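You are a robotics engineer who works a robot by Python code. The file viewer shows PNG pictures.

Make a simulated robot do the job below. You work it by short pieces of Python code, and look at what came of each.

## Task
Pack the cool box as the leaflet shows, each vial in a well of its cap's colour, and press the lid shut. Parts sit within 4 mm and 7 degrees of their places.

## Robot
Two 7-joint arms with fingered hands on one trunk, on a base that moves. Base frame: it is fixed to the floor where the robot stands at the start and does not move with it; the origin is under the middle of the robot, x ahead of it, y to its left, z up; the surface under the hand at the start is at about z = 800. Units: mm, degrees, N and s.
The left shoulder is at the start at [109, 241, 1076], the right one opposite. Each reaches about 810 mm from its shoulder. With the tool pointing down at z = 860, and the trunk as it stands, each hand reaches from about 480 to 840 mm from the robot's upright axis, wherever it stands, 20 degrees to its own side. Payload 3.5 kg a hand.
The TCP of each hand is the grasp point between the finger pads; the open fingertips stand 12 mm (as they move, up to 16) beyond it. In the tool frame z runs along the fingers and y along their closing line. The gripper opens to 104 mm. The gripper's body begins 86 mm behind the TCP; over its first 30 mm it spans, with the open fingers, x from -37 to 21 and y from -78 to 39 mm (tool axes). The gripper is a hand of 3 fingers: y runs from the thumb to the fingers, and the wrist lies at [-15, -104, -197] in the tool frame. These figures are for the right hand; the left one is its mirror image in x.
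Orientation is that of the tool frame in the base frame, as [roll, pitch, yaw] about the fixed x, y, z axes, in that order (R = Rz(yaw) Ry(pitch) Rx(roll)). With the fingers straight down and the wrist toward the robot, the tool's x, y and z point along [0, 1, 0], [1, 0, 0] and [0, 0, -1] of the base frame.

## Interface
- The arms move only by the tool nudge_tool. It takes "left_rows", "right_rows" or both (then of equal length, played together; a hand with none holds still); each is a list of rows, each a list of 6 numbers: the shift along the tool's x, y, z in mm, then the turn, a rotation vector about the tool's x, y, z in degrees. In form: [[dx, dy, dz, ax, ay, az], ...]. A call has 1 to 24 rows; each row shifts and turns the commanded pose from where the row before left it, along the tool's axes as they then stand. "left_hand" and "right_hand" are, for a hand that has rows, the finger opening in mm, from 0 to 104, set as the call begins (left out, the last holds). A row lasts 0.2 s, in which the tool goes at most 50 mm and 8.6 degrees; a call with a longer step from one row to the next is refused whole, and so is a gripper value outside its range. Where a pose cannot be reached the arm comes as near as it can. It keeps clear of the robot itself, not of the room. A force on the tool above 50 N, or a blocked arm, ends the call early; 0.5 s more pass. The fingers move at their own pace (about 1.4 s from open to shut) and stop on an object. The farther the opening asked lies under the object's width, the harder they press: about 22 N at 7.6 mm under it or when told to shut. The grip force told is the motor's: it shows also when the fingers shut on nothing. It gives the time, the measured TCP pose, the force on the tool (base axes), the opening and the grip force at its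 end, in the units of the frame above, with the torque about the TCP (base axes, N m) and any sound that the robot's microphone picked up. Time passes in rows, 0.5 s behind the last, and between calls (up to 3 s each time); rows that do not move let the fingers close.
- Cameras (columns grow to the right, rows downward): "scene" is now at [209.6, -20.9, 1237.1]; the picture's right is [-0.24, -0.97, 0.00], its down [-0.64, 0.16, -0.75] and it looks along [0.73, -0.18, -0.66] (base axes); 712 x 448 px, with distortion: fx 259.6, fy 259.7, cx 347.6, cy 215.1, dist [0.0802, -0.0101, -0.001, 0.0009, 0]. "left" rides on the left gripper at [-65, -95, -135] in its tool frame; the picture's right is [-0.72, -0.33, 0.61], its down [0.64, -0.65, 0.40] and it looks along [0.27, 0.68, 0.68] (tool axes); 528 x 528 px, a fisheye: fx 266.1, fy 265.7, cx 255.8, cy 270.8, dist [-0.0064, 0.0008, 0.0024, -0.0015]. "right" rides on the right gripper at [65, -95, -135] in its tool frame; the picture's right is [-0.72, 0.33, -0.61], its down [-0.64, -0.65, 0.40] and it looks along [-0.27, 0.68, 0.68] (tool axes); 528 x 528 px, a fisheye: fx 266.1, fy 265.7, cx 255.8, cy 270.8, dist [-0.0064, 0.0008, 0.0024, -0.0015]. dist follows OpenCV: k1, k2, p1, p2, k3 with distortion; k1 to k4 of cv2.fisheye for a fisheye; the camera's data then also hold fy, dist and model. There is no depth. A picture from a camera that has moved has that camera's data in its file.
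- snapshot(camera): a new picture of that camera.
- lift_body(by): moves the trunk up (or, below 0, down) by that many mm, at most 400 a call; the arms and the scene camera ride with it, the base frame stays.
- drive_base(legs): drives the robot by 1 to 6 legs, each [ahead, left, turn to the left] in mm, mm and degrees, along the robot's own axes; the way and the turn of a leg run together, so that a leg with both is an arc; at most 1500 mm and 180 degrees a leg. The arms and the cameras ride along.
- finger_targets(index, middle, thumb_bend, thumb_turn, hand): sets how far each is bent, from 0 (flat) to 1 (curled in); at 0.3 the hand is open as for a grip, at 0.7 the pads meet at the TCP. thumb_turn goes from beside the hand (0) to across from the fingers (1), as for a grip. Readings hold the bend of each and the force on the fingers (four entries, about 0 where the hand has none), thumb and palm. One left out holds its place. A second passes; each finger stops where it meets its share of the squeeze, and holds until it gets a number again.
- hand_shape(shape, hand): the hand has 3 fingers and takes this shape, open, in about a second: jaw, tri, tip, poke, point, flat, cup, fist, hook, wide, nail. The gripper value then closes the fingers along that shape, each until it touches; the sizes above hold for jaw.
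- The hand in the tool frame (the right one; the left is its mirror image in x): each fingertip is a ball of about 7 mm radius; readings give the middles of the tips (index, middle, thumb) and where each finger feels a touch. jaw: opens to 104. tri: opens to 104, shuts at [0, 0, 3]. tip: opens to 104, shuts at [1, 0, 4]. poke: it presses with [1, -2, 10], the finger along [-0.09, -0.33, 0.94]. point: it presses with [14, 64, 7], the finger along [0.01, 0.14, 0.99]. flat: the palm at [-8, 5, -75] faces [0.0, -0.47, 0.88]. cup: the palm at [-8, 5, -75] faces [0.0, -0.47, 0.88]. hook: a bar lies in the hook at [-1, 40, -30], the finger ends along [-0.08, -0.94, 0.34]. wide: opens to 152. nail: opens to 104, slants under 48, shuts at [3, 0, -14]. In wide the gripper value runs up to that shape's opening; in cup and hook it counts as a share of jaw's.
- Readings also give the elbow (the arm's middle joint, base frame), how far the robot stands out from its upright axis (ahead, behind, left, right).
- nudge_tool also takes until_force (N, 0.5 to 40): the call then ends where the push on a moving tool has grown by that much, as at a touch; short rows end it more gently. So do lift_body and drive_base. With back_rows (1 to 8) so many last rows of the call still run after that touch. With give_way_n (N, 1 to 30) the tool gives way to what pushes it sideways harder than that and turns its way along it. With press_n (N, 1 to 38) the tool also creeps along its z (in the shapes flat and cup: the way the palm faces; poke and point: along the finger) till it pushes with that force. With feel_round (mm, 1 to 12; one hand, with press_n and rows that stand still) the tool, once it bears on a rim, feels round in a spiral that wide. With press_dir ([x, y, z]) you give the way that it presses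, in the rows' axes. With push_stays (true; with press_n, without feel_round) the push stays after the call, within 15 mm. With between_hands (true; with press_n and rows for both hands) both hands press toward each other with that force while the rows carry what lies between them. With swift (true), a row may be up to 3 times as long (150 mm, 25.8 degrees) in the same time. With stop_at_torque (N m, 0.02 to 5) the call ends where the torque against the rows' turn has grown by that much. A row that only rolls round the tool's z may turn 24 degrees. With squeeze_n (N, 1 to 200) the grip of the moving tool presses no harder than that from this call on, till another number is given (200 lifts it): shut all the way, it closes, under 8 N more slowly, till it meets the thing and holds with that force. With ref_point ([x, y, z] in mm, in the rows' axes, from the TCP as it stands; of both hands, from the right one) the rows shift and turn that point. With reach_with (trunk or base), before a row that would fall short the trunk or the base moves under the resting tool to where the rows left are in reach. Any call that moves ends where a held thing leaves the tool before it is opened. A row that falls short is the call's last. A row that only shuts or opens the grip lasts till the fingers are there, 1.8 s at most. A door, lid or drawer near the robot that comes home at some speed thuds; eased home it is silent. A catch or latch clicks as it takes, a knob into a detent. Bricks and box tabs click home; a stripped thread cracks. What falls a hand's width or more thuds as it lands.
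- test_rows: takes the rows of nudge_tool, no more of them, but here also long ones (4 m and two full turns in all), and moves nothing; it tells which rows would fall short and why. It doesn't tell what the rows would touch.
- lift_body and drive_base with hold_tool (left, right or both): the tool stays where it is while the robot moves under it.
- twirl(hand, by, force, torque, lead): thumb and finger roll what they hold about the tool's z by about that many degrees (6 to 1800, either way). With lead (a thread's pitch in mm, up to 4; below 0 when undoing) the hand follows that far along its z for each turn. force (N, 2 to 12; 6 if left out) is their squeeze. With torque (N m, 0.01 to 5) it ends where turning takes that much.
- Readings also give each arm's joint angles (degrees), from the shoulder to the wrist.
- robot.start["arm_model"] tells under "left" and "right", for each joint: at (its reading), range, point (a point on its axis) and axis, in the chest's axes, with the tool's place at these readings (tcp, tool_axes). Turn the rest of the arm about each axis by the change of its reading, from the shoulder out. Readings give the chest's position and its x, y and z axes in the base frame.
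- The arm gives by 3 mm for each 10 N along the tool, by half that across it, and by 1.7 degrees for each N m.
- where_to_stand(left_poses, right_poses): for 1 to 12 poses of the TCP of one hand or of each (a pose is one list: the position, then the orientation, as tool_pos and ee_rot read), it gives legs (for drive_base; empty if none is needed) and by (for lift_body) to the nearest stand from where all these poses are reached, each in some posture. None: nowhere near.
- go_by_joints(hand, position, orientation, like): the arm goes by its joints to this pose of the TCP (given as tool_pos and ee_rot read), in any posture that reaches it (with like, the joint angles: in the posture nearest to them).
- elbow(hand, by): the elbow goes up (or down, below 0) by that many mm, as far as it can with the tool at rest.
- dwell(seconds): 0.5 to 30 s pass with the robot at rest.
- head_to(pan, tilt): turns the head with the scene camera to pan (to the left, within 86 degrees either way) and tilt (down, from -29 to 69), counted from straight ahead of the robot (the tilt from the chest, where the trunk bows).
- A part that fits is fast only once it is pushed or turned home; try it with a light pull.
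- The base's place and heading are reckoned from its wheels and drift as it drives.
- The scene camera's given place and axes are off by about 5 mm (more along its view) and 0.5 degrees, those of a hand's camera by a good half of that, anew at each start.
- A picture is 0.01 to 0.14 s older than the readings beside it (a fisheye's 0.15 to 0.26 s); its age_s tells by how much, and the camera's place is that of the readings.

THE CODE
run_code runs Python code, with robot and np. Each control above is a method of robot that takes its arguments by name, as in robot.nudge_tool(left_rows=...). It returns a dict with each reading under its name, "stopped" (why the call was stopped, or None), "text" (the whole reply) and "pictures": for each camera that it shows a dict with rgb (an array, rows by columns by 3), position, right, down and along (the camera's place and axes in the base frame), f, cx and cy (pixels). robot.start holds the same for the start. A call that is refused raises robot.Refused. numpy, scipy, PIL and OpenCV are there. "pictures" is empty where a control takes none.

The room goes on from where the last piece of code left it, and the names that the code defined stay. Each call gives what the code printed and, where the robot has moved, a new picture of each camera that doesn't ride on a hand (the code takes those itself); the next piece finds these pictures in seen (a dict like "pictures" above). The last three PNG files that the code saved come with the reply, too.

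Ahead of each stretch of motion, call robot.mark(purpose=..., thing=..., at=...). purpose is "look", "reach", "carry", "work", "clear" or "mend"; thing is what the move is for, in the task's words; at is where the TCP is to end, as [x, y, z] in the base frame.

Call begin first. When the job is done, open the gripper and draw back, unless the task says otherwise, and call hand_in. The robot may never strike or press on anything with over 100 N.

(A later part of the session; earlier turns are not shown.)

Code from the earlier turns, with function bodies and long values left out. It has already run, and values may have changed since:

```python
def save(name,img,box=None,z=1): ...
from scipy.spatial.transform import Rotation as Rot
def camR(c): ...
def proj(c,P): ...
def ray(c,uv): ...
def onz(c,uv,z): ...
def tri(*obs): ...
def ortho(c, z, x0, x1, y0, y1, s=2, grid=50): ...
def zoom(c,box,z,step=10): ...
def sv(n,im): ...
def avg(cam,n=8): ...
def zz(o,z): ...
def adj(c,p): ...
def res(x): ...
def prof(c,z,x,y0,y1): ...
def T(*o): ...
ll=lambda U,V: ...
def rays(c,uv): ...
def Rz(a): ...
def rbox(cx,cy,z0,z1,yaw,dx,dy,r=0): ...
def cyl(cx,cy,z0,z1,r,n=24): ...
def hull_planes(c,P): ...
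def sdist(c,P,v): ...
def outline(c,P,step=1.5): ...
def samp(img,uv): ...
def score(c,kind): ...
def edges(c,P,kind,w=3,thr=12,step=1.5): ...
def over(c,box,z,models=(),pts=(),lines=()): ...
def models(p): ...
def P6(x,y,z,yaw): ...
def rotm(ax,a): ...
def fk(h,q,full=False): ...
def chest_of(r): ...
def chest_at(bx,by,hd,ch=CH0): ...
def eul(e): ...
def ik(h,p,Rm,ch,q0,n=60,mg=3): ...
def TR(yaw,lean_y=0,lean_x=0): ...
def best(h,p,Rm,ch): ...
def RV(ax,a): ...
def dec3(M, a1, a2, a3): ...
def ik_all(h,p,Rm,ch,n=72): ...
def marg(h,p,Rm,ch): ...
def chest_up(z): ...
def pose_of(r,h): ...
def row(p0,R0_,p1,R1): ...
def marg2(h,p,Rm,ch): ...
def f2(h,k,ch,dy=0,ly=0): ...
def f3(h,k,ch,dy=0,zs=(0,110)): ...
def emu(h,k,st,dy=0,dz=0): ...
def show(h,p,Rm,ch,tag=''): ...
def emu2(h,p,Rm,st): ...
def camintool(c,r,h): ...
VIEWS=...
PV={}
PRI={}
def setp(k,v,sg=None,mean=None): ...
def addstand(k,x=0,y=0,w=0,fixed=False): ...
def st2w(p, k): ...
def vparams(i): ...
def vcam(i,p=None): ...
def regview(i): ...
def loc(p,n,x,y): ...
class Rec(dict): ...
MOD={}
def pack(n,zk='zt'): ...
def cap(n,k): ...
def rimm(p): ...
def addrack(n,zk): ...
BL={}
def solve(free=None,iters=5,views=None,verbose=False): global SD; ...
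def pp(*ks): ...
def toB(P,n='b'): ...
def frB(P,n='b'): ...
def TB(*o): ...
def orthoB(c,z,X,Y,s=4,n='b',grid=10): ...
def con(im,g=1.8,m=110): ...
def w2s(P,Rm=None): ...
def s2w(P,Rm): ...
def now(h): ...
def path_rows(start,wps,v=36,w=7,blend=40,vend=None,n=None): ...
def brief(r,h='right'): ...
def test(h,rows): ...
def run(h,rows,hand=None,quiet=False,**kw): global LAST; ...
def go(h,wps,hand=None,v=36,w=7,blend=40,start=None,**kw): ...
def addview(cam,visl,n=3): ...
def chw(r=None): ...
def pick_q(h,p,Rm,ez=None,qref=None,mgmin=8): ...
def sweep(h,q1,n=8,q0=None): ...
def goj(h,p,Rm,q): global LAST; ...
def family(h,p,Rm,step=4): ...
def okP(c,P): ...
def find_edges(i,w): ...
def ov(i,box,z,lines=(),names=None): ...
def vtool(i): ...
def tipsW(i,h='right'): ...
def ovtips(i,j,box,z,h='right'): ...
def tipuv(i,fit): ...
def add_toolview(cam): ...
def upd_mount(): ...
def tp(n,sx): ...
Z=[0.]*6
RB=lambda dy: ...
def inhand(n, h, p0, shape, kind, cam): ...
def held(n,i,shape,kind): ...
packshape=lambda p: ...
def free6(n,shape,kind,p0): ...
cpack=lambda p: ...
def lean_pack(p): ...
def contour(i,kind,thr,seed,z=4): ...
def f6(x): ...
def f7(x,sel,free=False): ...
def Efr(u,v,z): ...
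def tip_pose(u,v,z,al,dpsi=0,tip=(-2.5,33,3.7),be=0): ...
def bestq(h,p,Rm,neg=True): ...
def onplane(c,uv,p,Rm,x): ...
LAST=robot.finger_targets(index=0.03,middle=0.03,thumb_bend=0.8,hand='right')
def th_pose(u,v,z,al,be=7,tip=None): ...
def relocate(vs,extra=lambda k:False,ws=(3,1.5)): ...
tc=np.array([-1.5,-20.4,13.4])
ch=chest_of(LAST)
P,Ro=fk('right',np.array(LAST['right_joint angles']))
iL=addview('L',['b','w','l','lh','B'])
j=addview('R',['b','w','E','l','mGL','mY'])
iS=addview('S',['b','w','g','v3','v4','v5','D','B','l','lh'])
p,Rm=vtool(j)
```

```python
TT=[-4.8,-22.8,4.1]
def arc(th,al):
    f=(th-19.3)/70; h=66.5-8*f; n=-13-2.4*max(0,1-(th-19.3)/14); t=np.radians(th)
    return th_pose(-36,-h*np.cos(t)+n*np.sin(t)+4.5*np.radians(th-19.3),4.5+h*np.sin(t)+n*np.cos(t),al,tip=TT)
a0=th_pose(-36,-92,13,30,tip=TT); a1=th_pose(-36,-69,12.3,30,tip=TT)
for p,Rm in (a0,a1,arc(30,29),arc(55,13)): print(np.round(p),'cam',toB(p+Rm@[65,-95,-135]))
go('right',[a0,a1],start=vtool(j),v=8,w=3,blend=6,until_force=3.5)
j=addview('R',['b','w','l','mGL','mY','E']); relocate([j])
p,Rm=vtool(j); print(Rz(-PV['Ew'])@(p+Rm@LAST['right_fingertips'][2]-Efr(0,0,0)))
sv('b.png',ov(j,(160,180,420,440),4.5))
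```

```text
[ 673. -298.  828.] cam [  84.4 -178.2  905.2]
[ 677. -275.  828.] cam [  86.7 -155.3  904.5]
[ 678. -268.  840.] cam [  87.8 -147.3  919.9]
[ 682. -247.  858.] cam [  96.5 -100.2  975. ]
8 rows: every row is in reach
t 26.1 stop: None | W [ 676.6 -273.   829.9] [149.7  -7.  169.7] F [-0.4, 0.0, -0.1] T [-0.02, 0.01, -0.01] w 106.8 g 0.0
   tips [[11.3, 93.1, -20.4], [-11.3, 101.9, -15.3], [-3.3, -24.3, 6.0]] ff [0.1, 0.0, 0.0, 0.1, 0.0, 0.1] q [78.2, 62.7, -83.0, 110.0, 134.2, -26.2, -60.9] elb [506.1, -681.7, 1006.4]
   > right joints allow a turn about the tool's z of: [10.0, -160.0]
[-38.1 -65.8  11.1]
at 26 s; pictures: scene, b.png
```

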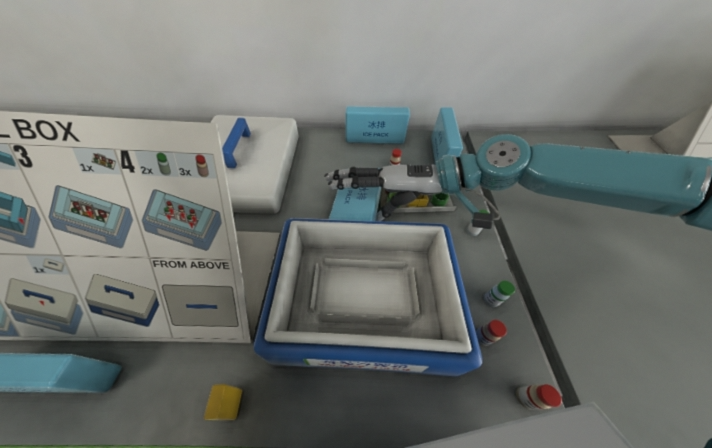

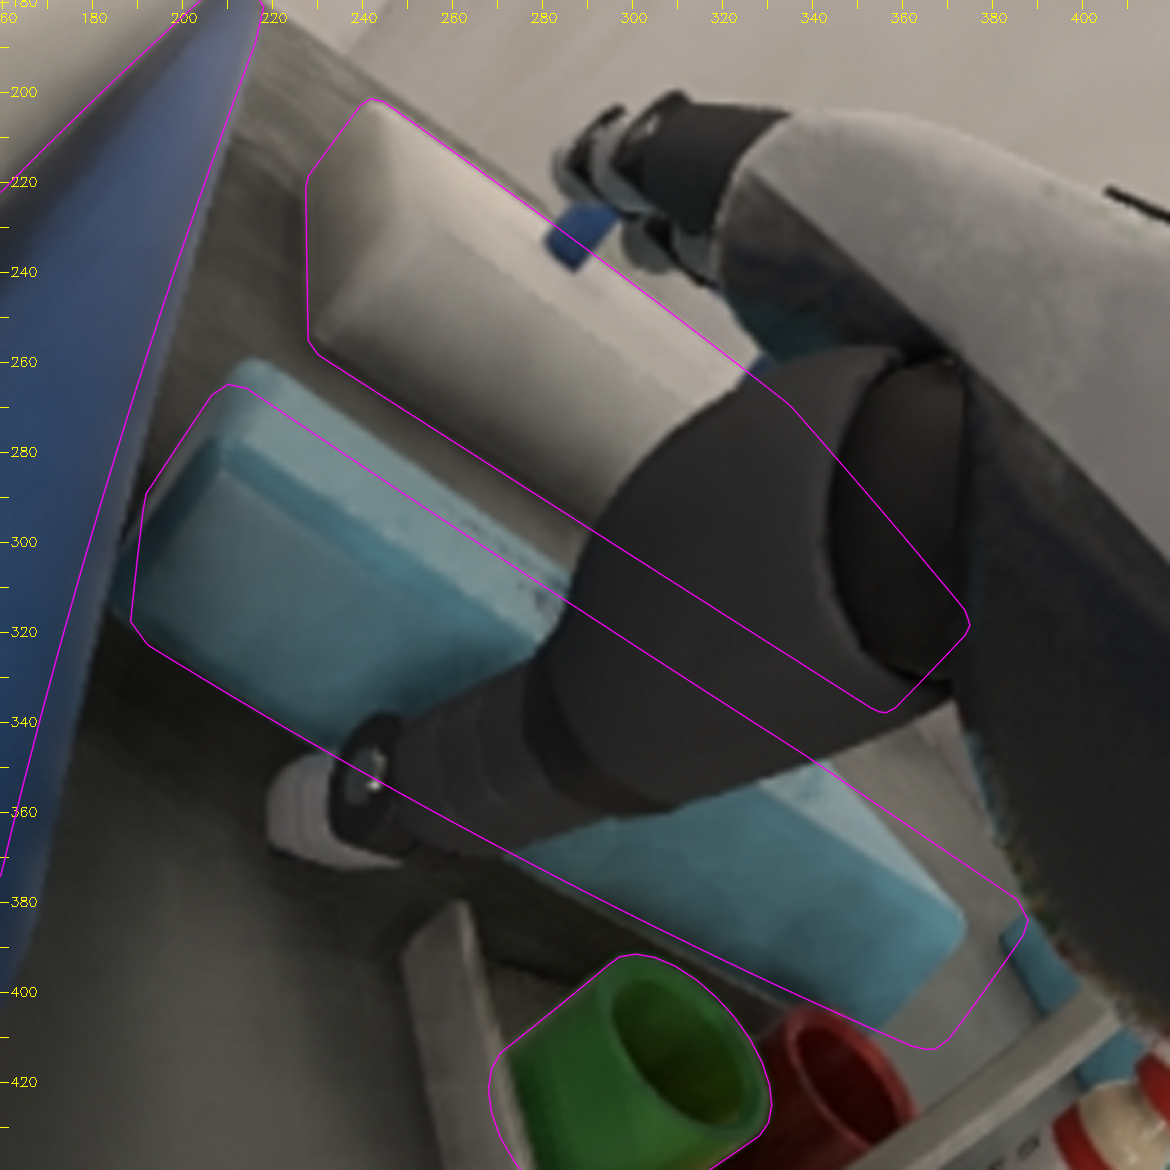

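```python
VIEWS[j]['vis'].remove('E'); BL.pop((j,'E'),None)
LAST=robot.dwell(seconds=0.5); brief(LAST)
j=addview('R',['b','w','l','mGL','mY']); iS=addview('S',['b','w','g','v3','v4','v5','D','B','l','lh']); iL=addview('L',['b','w','l','lh','B']); relocate([j,iS,iL])
def lean(n):
    def f(p):
        r=p['pr']; P=rbox(0,p['pT']/2-r,-r,p['pH']-r,0,p['pL'],p['pT'],r)
        return P@(Rz(p[n+'w'])@Rot.from_euler('x',90-p[n+'t'],degrees=True).as_matrix()).T+[p[n+'x'],p[n+'y'],p['zt']+r]
    return (f,'cyan')
for k,v in dict(Fx=722,Fy=-223,Fw=-11,Ft=16).items(): setp(k,v,20)
MOD['F']=lean('F'); vs=[j,iS,iL]; VIEWS[iS]['mask']=[(320,216,390,226)]
for i in vs: VIEWS[i]['vis'].append('F')
print(relocate(vs,lambda k:k[0]=='F',(8,6,4,3,2,1.5))); pp('Fx','Fy','Fw','Ft')
sv('a.png',ov(j,(160,180,420,440),4.5)); sv('b.png',np.hstack([ov(iS,(310,130,460,240),5),ov(iL,(400,265,528,375),5)]))
```

```text
t 26.6 stop: None | W [ 676.5 -273.4  829.9] [149.7  -7.  169.8] F [-0.4, -0.1, -0.2] T [0.02, -0.04, -0.04] w 107.8 g 0.1
   tips [[11.3, 93.1, -20.4], [-11.3, 101.9, -15.3], [-1.2, -25.6, 6.1]] ff [0.1, 0.0, 0.0, 0.0, 0.1, 0.1] q [78.1, 62.8, -82.9, 110.0, 134.2, -26.2, -60.9] elb [502.2, -681.7, 1007.0]
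0.10908107503496312
Fx=728.1(0.3) Fy=-217.4(0.2) Fw=-13.5(0.2) Ft=11.7(0.2)
at 27 s; pictures: scene, a.png, b.png
```

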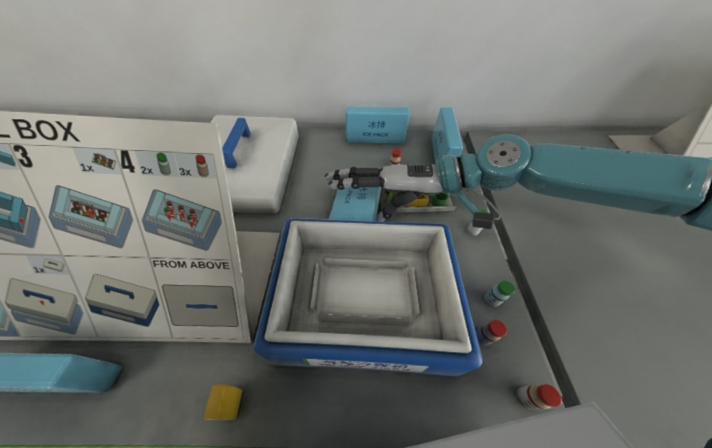

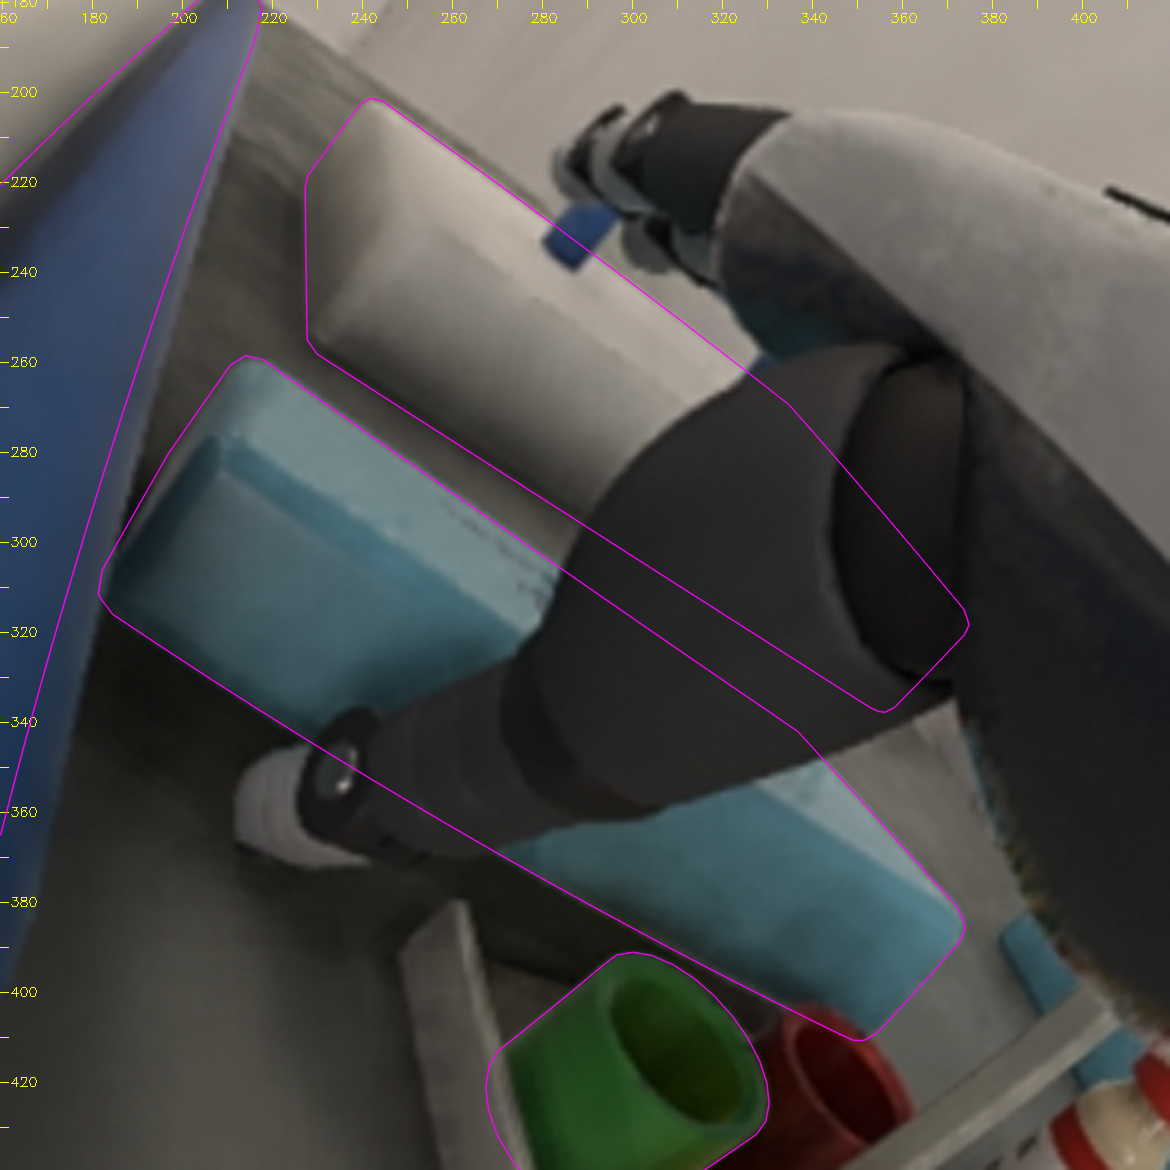

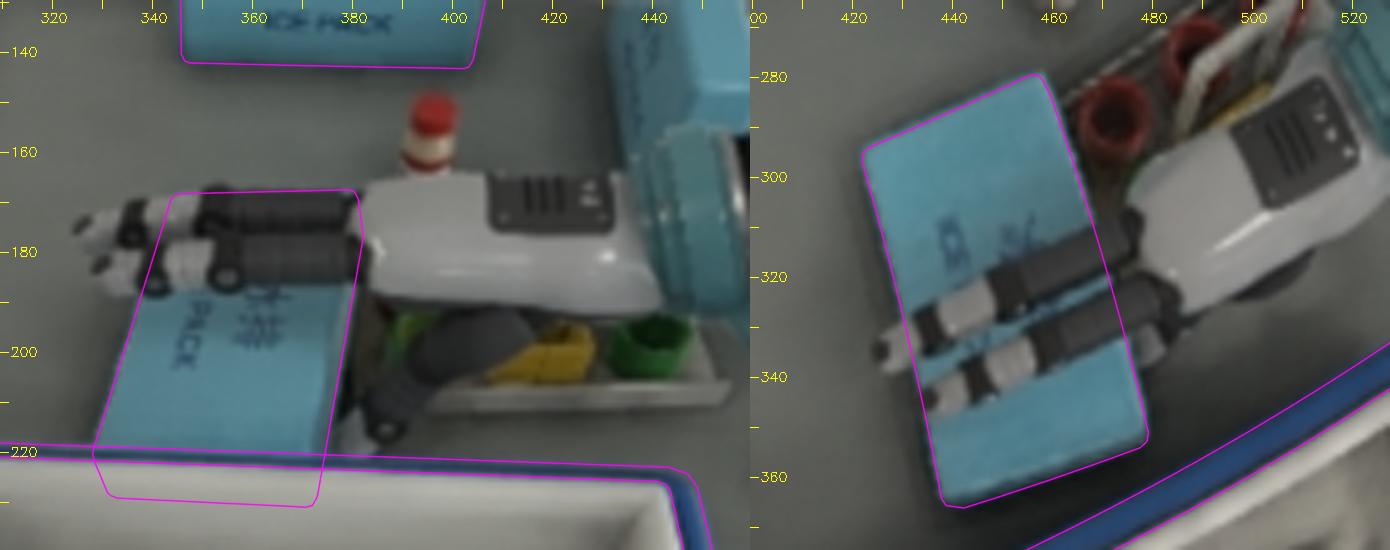

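```python
pp('lx','ly','lw','lX','lY','lH','lr','lhH','lhY','mx','my','mw','pL','pH','pT')
def Lfr(x,y,z): return np.array([PV['lx'],PV['ly'],PV['zt']])+Rz(PV['lw'])@[x,y,z]
def Ffr(u,h,n,nm='F'):
    t=np.radians(PV[nm+'t']); return np.array([PV[nm+'x'],PV[nm+'y'],PV['zt']+PV['pr']])+Rz(PV[nm+'w'])@[u,-h*np.cos(t)+n*np.sin(t),h*np.sin(t)+n*np.cos(t)]
def RW(yaw,al,dpsi=0): return Rz(yaw)@Rot.from_euler('x',al,degrees=True).as_matrix()@TR(dpsi)
g84=(Ffr(0,37.5,12),RW(PV['Fw'],-PV['Ft'],180))
lay=(Lfr(-50,-86.5,PV['lH']+16.5),RW(PV['lw'],0,180))
ent=(Lfr(-50,-98.5,PV['lH']+18.6),RW(PV['lw'],62)); fin=(Lfr(-50,-99.6,PV['lH']+43.4),RW(PV['lw'],62))
pre=(Lfr(-50,-135,PV['lH']+40),RW(PV['lw'],62))
mid=(np.array([720,-200,1000.]),RW(30,25)); 
for nm,(p,Rm) in dict(g84=g84,lay=lay,pre=pre,ent=ent,fin=fin,mid=mid).items():
    print(nm,np.round(p),'wrist',np.round(p+Rm@[-15,-104,-197])); family('right',p,Rm,3)
```

```text
lx=839.3(0.0) ly=0.12(0.00) lw=-4.54(0.00) lX=268.4(0.0) lY=203.3(0.0) lH=52.6(0.0) lr=6.9(0.0) lhH=93.2(0.0) lhY=16.0(0.0) mx=736.7(0.0) my=-372.8(0.0) mw=-0.06(0.00) pL=149.7(0.0) pH=84.1(0.0) pT=30.0(0.0)
g84 [ 720. -251.  824.] wrist [ 720. -315. 1038.]
    [  55.    4.  -17.   96.   38. -113.  -32.] [ 532. -430.  866.] 1
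    [  60.   14.  -28.   96.   50. -105.  -23.] [ 549. -474.  884.] 9
    [ 66.  23. -41.  96.  61. -96. -17.] [ 565. -512.  915.] 19
    [ 75.  30. -55.  96.  71. -85. -12.] [ 579. -541.  955.] 29
    [ 86.  35. -72.  96.  80. -74.  -9.] [ 589. -559. 1001.] 41
    [ 99.  37. -90.  96.  89. -62.  -8.] [ 596. -565. 1052.] 47
    [ 112.   35. -108.   96.   99.  -51.   -9.] [ 598. -558. 1102.] 39
    [ 120.   32. -119.   96.  107.  -43.  -11.] [ 597. -547. 1135.] 27
    [ 130.   26. -134.   96.  123.  -33.  -19.] [ 592. -520. 1178.] 12
lay [783. -82. 869.] wrist [ 789. -187. 1066.]
    [ 77. -17.  -9.  53.  30. -93. -48.] [ 561. -316.  968.] 5
    [ 76. -22.  -0.  53.  21. -95. -52.] [ 553. -300.  969.] 1
    [ 79.  -9. -26.  53.  48. -87. -41.] [ 579. -347.  974.] 13
    [ 83.  -4. -40.  53.  61. -82. -37.] [ 591. -367.  986.] 19
    [ 88.   0. -53.  53.  74. -75. -34.] [ 601. -385. 1004.] 23
    [ 93.   4. -67.  53.  87. -69. -33.] [ 608. -397. 1027.] 26
    [ 99.   5. -81.  53. 100. -62. -33.] [ 612. -404. 1053.] 28
    [106.   6. -95.  53. 115. -55. -36.] [ 613. -404. 1080.] 28
    [ 112.    4. -109.   53.  131.  -49.  -40.] [ 611. -399. 1106.] 27
    [ 118.    1. -123.   53.  149.  -45.  -48.] [ 605. -388. 1130.] 14
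pre [ 779. -130.  893.] wrist [ 754. -254. 1077.]
    [  67.   -5.  -17.   79.   35. -113.  140.] [ 560. -376.  916.] 1
    [  71.    3.  -29.   79.   49. -107.  148.] [ 577. -412.  929.] 8
    [ 76.  11. -42.  79.  62. -98. 153.] [ 591. -445.  953.] 16
    [ 83.  17. -55.  79.  73. -89. 157.] [ 603. -471.  984.] 14
    [ 92.  21. -70.  79.  84. -80. 159.] [ 611. -488. 1022.] 12
    [102.  23. -85.  79.  95. -70. 159.] [ 614. -496. 1064.] 12
    [ 112.   23. -101.   79.  108.  -60.  157.] [ 613. -494. 1106.] 14
    [ 121.   20. -116.   79.  122.  -51.  152.] [ 608. -483. 1147.] 20
    [ 129.   15. -130.   79.  139.  -43.  143.] [ 598. -461. 1182.] 16
    [ 135.    8. -144.   79.  160.  -38.  130.] [ 585. -433. 1211.] 3
ent [782. -94. 871.] wrist [ 757. -218. 1055.]
    [  66.  -15.  -10.   72.   21. -110.  132.] [ 541. -329.  918.] 4
    [  67.  -10.  -18.   72.   31. -108.  138.] [ 553. -352.  919.] 7
    [  70.   -5.  -26.   72.   40. -104.  143.] [ 565. -374.  925.] 10
    [ 74.   3. -38.  72.  53. -97. 150.] [ 582. -404.  942.] 17
    [ 80.   9. -51.  72.  65. -90. 155.] [ 596. -429.  967.] 17
    [ 87.  13. -65.  72.  77. -81. 158.] [ 608. -448.  999.] 14
    [ 96.  16. -79.  72.  88. -72. 159.] [ 615. -458. 1036.] 13
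    [105.  16. -94.  72. 101. -63. 158.] [ 617. -460. 1074.] 13
    [ 113.   14. -109.   72.  114.  -54.  155.] [ 615. -453. 1112.] 17
    [ 121.   11. -123.   72.  130.  -46.  148.] [ 608. -437. 1147.] 23
    [ 128.    5. -136.   72.  150.  -40.  138.] [ 597. -414. 1176.] 10
fin [782. -95. 896.] wrist [ 757. -219. 1080.]
    [  69.  -15.  -11.   73.   24. -113.  135.] [ 550. -332.  930.] 2
    [  68.  -20.   -3.   73.   13. -114.  129.] [ 538. -309.  932.] 0
    [  73.   -4.  -27.   73.   43. -106.  146.] [ 574. -376.  939.] 9
    [ 77.   3. -39.  73.  56. -99. 152.] [ 590. -407.  958.] 16
    [ 84.   9. -52.  73.  68. -91. 156.] [ 603. -432.  984.] 15
    [ 91.  14. -66.  73.  80. -82. 159.] [ 612. -450. 1017.] 13
    [100.  16. -81.  73.  92. -73. 159.] [ 617. -460. 1055.] 12
    [108.  16. -96.  73. 104. -63. 158.] [ 617. -461. 1093.] 13
    [ 117.   14. -110.   73.  118.  -55.  154.] [ 612. -453. 1131.] 17
    [ 125.   11. -124.   73.  134.  -47.  147.] [ 603. -437. 1165.] 22
    [ 131.    5. -137.   73.  154.  -42.  137.] [ 591. -414. 1193.] 9
mid [ 720. -200. 1000.] wrist [ 702. -198. 1222.]
    [ 117.   14.  -80.   78.   91. -114.  133.] [ 609. -451. 1146.] 1
    [ 126.   15.  -94.   78.  102. -104.  132.] [ 597. -455. 1185.] 11
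    [ 136.   13. -108.   78.  113.  -94.  129.] [ 579. -450. 1223.] 20
    [ 144.    9. -122.   78.  124.  -86.  124.] [ 557. -436. 1256.] 24
    [ 151.    3. -135.   78.  136.  -78.  118.] [ 533. -414. 1281.] 12
    [ 157.   -4. -147.   78.  150.  -73.  110.] [ 508. -385. 1298.] 0
at 27 s; pictures: none, as the robot has not moved
```

```python
robot.mark(purpose='mend',thing='ice pack',at=[float(x) for x in g84[0]])
p,Rm=vtool(j); e=Rz(PV['Fw'])@[0,-1,0]
go('right',[(p+e*12+[0,0,10],Rm),(p+e*12+[0,0,62],RW(PV['Fw'],20,180))],start=(p,Rm),v=26,blend=10,quiet=True)
pre84=(g84[0]-g84[1][:,2]*60,g84[1])
go('right',[pre84],hand=100,v=20,w=6)
j=addview('R',['b','w','l','mGL','mY','F','B','v1']); iS=addview('S',['b','w','g','v3','v4','v5','D','B','l','lh'])
print(relocate([j,iS],lambda k:k[0]=='F',(5,3,1.5))); pp('Fx','Fy','Fw','Ft')
sv('a.png',ov(j,(0,150,400,528),3))
```

```text
5 rows: every row is in reach
8 rows: every row is in reach
t 30.3 stop: None | W [ 722.9 -238.4  882.7] [-168.3    0.1  166.3] F [1.3, 0.2, 0.4] T [0.01, 0.01, 0.0] w 100.3 g 0.0
   tips [[6.2, 57.0, 3.0], [-10.6, 58.5, 3.8], [-0.4, -58.1, 2.0]] ff [0.0, 0.0, 0.0, 0.1, 0.0, 0.1] q [117.0, 33.6, -103.2, 94.9, 103.4, -57.8, -8.3] elb [597.7, -553.2, 1121.6]
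   > right joints allow a turn about the tool's z of: [180.0, -90.0]
0.11662700320746736
Fx=730.0(0.2) Fy=-218.6(0.2) Fw=-13.7(0.1) Ft=9.9(0.4)
at 30 s; pictures: scene, a.png
```

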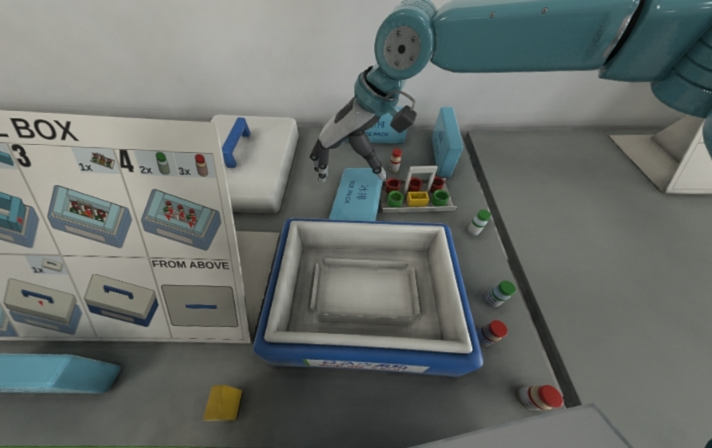

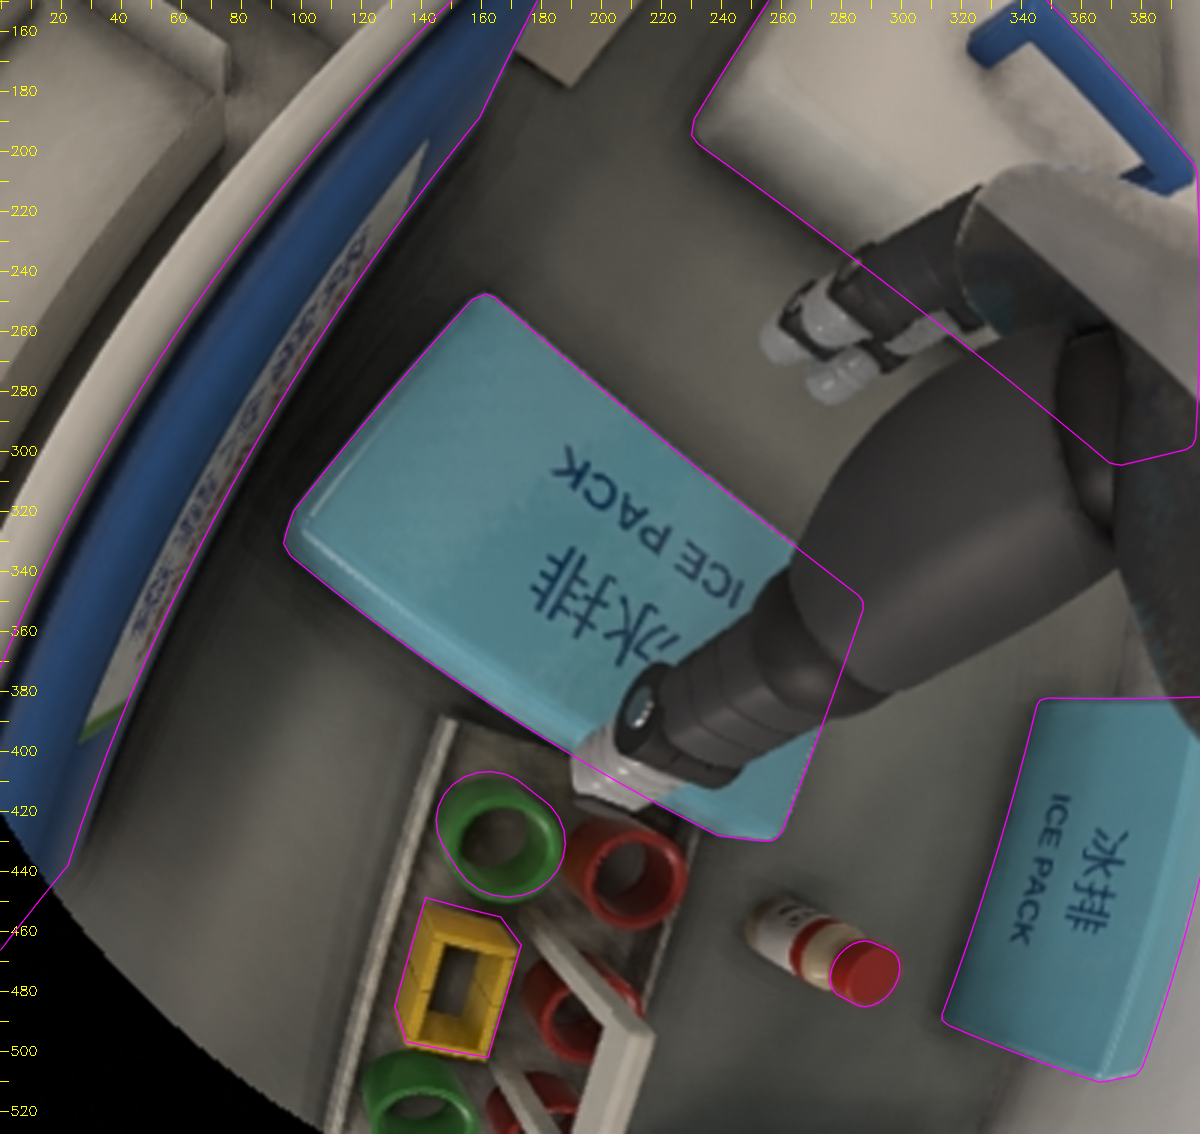

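```python
g84=(Ffr(0,36.5,12),RW(PV['Fw'],-PV['Ft'],180))
go('right',[g84],hand=96,start=vtool(j),v=16,until_force=5)
if not LAST['stopped']:
    run('right',[Z],hand=0)
j=addview('R',['b','w','l','mGL','mY','B','v1']); relocate([j])
sv('a.png',ov(j,(0,150,400,528),3,names=['F']))
```

```text
6 rows: every row is in reach
t 33.1 stop: None | W [ 720.2 -252.8  824.8] [-169.8   -0.4  166.4] F [0.3, -0.4, -0.1] T [0.01, -0.02, 0.03] w 96.2 g 0.0
   tips [[5.5, 55.3, 3.7], [-11.3, 54.8, 4.2], [-0.2, -56.5, 3.6]] ff [0.0, 0.0, 0.0, 0.0, 0.0, 0.1] q [110.9, 36.5, -106.2, 97.0, 98.2, -50.5, -9.2] elb [594.5, -568.4, 1096.6]
   > right joints allow a turn about the tool's z of: [200.0, -100.0]
t 34.0 stop: None | W [ 720.1 -252.6  825. ] [-169.8   -0.3  166.4] F [-0.3, 0.0, 1.1] T [-0.01, -0.03, 0.02] w 90.1 g 8.1
   tips [[6.0, 48.4, 4.5], [-10.5, 49.0, 4.6], [-0.6, -50.4, 4.3]] ff [2.2, 0.7, 0.0, 0.0, 2.8, 0.1] q [110.9, 36.5, -106.2, 97.0, 98.2, -50.5, -9.1] elb [594.5, -568.4, 1096.6]
   > right_touch: [[6.6, 42.6, -9.8], [-11.3, 42.3, 4.3], [0.9, -41.4, -9.4]]
   > right joints allow a turn about the tool's z of: [200.0, -100.0]
at 34 s; pictures: scene, a.png
```

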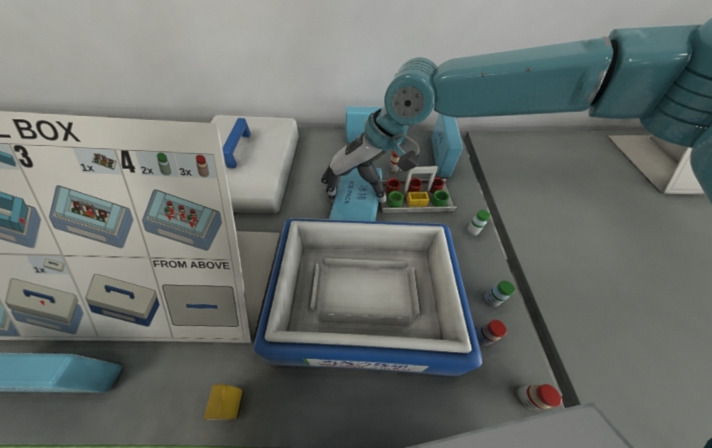

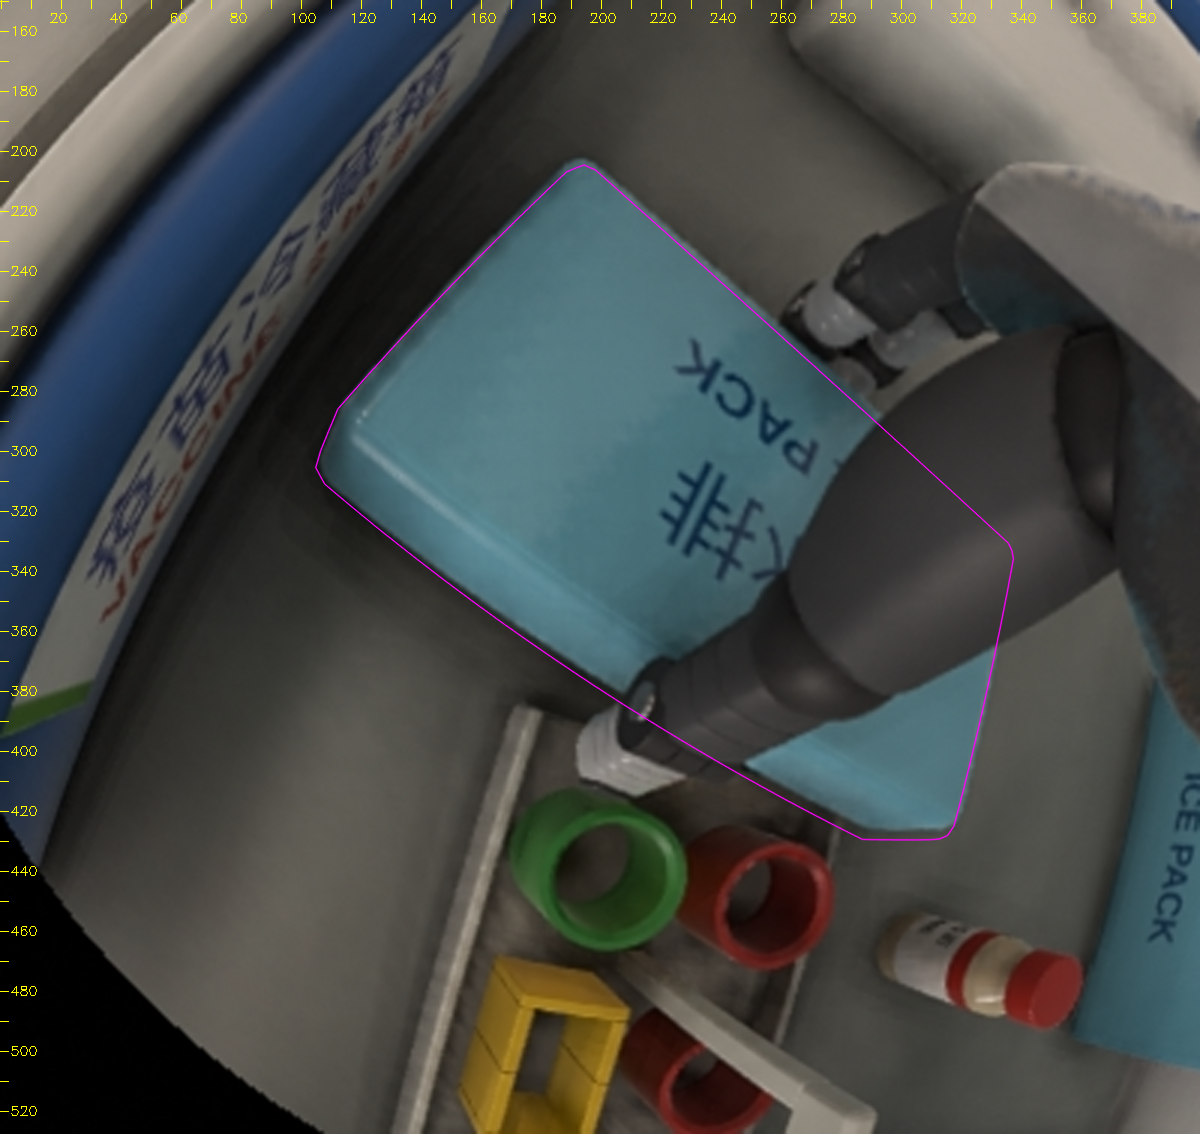

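```python
run('right',[Z]*3)
p,Rm=vtool(j)
if LAST['right_finger_force']>15:
    run('right',[row(p,Rm,p+[0,0,d],Rm) for d in (3,6,6)]+[Z]*3)
    j=addview('R',['b','w','l','mGL','mY','B','v1']); relocate([j])
    inhand('hF','right',[0,0,1.5,0,0,0],None,None,None)
    flatshape=lambda p:rbox(0,0,-p['pT']/2,p['pT']/2,0,p['pL'],p['pH'],p['pr'])
    MOD['hF']=held('hF',j,flatshape,'cyan'); VIEWS[j]['vis'].append('hF'); relocate([j],lambda k:k[:2]=='hF',(8,5,3,1.5)); pp(*[f'hF{a}' for a in range(6)])
    sv('a.png',ov(j,(0,150,400,528),3))
```

```text
t 35.1 stop: None | W [ 720.2 -252.9  824.4] [-169.8   -0.4  166.4] F [0.2, 0.6, -0.4] T [-0.03, -0.01, 0.03] w 85.0 g 17.1
   tips [[6.7, 46.9, 3.6], [-11.2, 48.6, 4.0], [0.1, -46.8, 3.9]] ff [8.6, 4.3, 0.0, 0.1, 12.1, 0.1] q [110.8, 36.5, -106.2, 97.0, 98.2, -50.5, -9.2] elb [594.5, -568.4, 1096.6]
   > right_touch: [[5.7, 43.3, 4.0], [-11.0, 42.8, 4.1], [1.1, -42.6, -6.2]]
   > right joints allow a turn about the tool's z of: [200.0, -100.0]
t 36.5 stop: None | W [ 719.9 -249.9  838.7] [-169.8   -0.4  166.4] F [0.0, -1.0, -4.2] T [-0.04, 0.02, 0.0] w 84.3 g 22.4
   tips [[6.3, 45.8, 3.8], [-11.6, 46.6, 3.4], [0.1, -46.8, 3.9]] ff [13.5, 6.5, 0.0, 0.0, 19.6, 0.0] q [112.1, 36.5, -105.2, 97.2, 99.2, -52.1, -8.8] elb [596.5, -566.0, 1102.4]
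   > right_touch: [[5.7, 41.8, 3.8], [-11.1, 43.2, 4.8], [0.3, -42.7, -4.2]]
   > right joints allow a turn about the tool's z of: [200.0, -100.0]
hF0=-0.37(0.08) hF1=-0.07(0.13) hF2=2.38(0.25) hF3=0.03(0.54) hF4=0.17(0.35) hF5=-0.99(0.14)
at 37 s; pictures: scene, a.png
```

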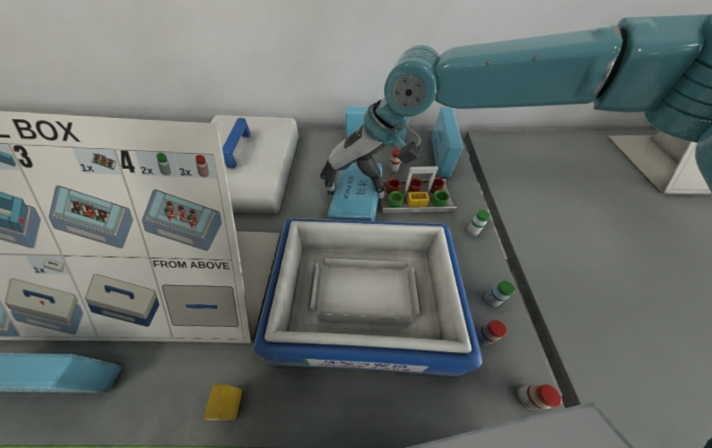

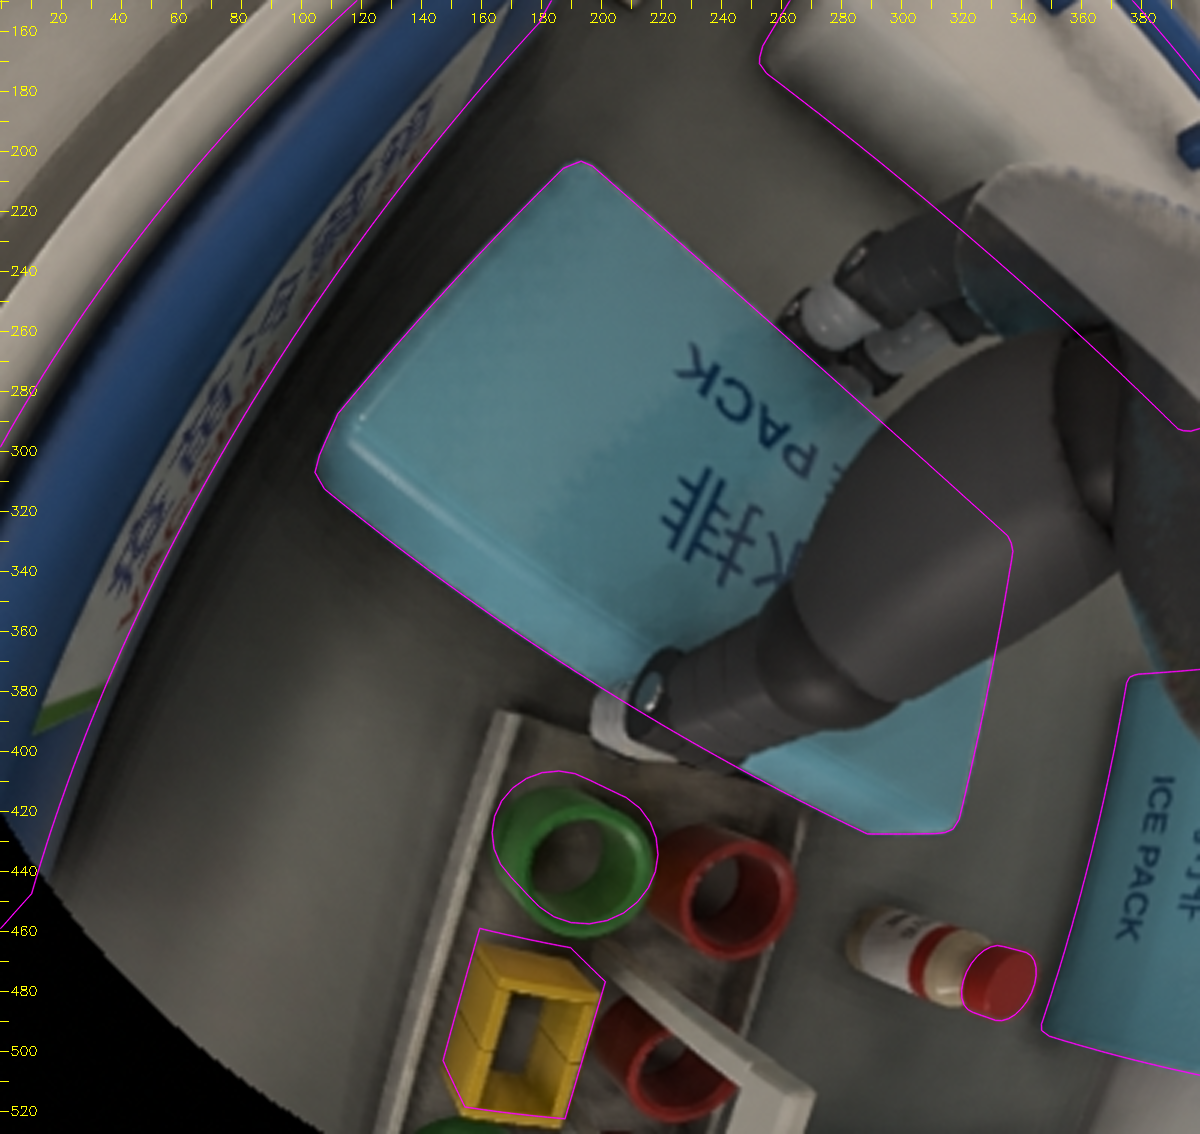

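```python
for n in ('b','w','mGL','mY'):
    VIEWS[j]['vis'].remove(n)
relocate([j])
Rl=RW(PV['lw'],0,180)@Rz(1.0); lay=Lfr(-50,-87,PV['lH']+17.4)
robot.mark(purpose='mend',thing='ice pack',at=[float(x) for x in lay])
p,Rm=vtool(j)
go('right',[(p+[6,4,58],RW(-12,-4,180)),(lay+[0,-10,28],Rl),(lay+[0,0,9],Rl)],start=(p,Rm),v=24,blend=[30,15])
j=addview('R',['l','lh','B','v1']); MOD['hF2']=held('hF',j,flatshape,'cyan'); VIEWS[j]['vis'].append('hF2')
iS=addview('S',['g','v3','v4','v5','D','B','C','v1','v2'])
relocate([j,iS],lambda k:k[:2]=='hF',(4,2,1.5)); pp(*[f'hF{a}' for a in range(6)])
P=MOD['hF2'][0](PV); Pl=toB(P,'l'); print(Pl.min(0),Pl.max(0),Pl.mean(0))
sv('a.png',ov(j,(0,100,420,528),2.8)); sv('b.png',ov(iS,(190,60,560,400),3.5,names=['b','w','l','hF2','mGL','mGR','mY']))
```

```text
12 rows: every row is in reach
t 39.4 stop: None | W [781.  -83.5 878.8] [-179.8    0.2  174.2] F [0.8, -0.3, -2.9] T [-0.01, 0.0, 0.0] w 84.3 g 21.9
   tips [[6.3, 45.8, 3.8], [-11.6, 46.6, 3.4], [0.1, -46.8, 3.9]] ff [13.4, 6.3, 0.0, 0.0, 19.6, 0.0] q [106.3, 6.7, -93.9, 55.6, 111.7, -55.3, -31.7] elb [615.3, -409.0, 1085.0]
   > right_touch: [[6.0, 42.0, 4.0], [-11.2, 43.1, 3.9], [0.0, -42.8, -4.4]]
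   > right joints allow a turn about the tool's z of: [120.0, -20.0]
hF0=-0.49(0.08) hF1=-0.08(0.13) hF2=2.70(0.25) hF3=-0.04(0.53) hF4=0.20(0.33) hF5=-0.96(0.14)
Traceback (most recent call last):
  File "code52", line 12, in <module>
    P=MOD['hF2'][0](PV); Pl=toB(P,'l'); print(Pl.min(0),Pl.max(0),Pl.mean(0))
                            ~~~^^^^^^^
  File "code18", line 2, in toB
    def toB(P,n='b'): P=np.asarray(P,float); return Rz(-PV[n+'w'])@(P-[PV[n+'x'],PV[n+'y'],0])
                                                    ~~~~~~~~~~~~~~^^~~~~~~~~~~~~~~~~~~~~~~~~~~
ValueError: matmul: Input operand 1 has a mismatch in its core dimension 0, with gufunc signature (n?,k),(k,m?)->(n?,m?) (size 208 is different from 3)
at 39 s; pictures: scene
```

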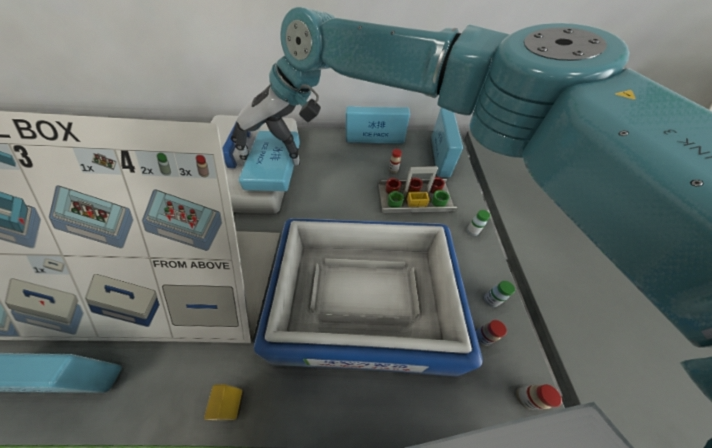

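```python
def toB(P,n='b'): P=np.asarray(P,float); return (P-[PV[n+'x'],PV[n+'y'],0])@Rz(PV[n+'w'])
P=MOD['hF2'][0](PV); Pl=toB(P,'l'); print(Pl.min(0),Pl.max(0),Pl.mean(0))
sv('a.png',ov(j,(0,100,420,528),2.8)); sv('b.png',ov(iS,(190,60,560,400),3.5,names=['b','w','l','hF2','mGL','mGR','mY']))
```

```text
[-126.5 -130.4  861.1] [ 23.6 -45.5 891.3] [-51.5 -87.9 876.2]
at 39 s; pictures: a.png, b.png
```

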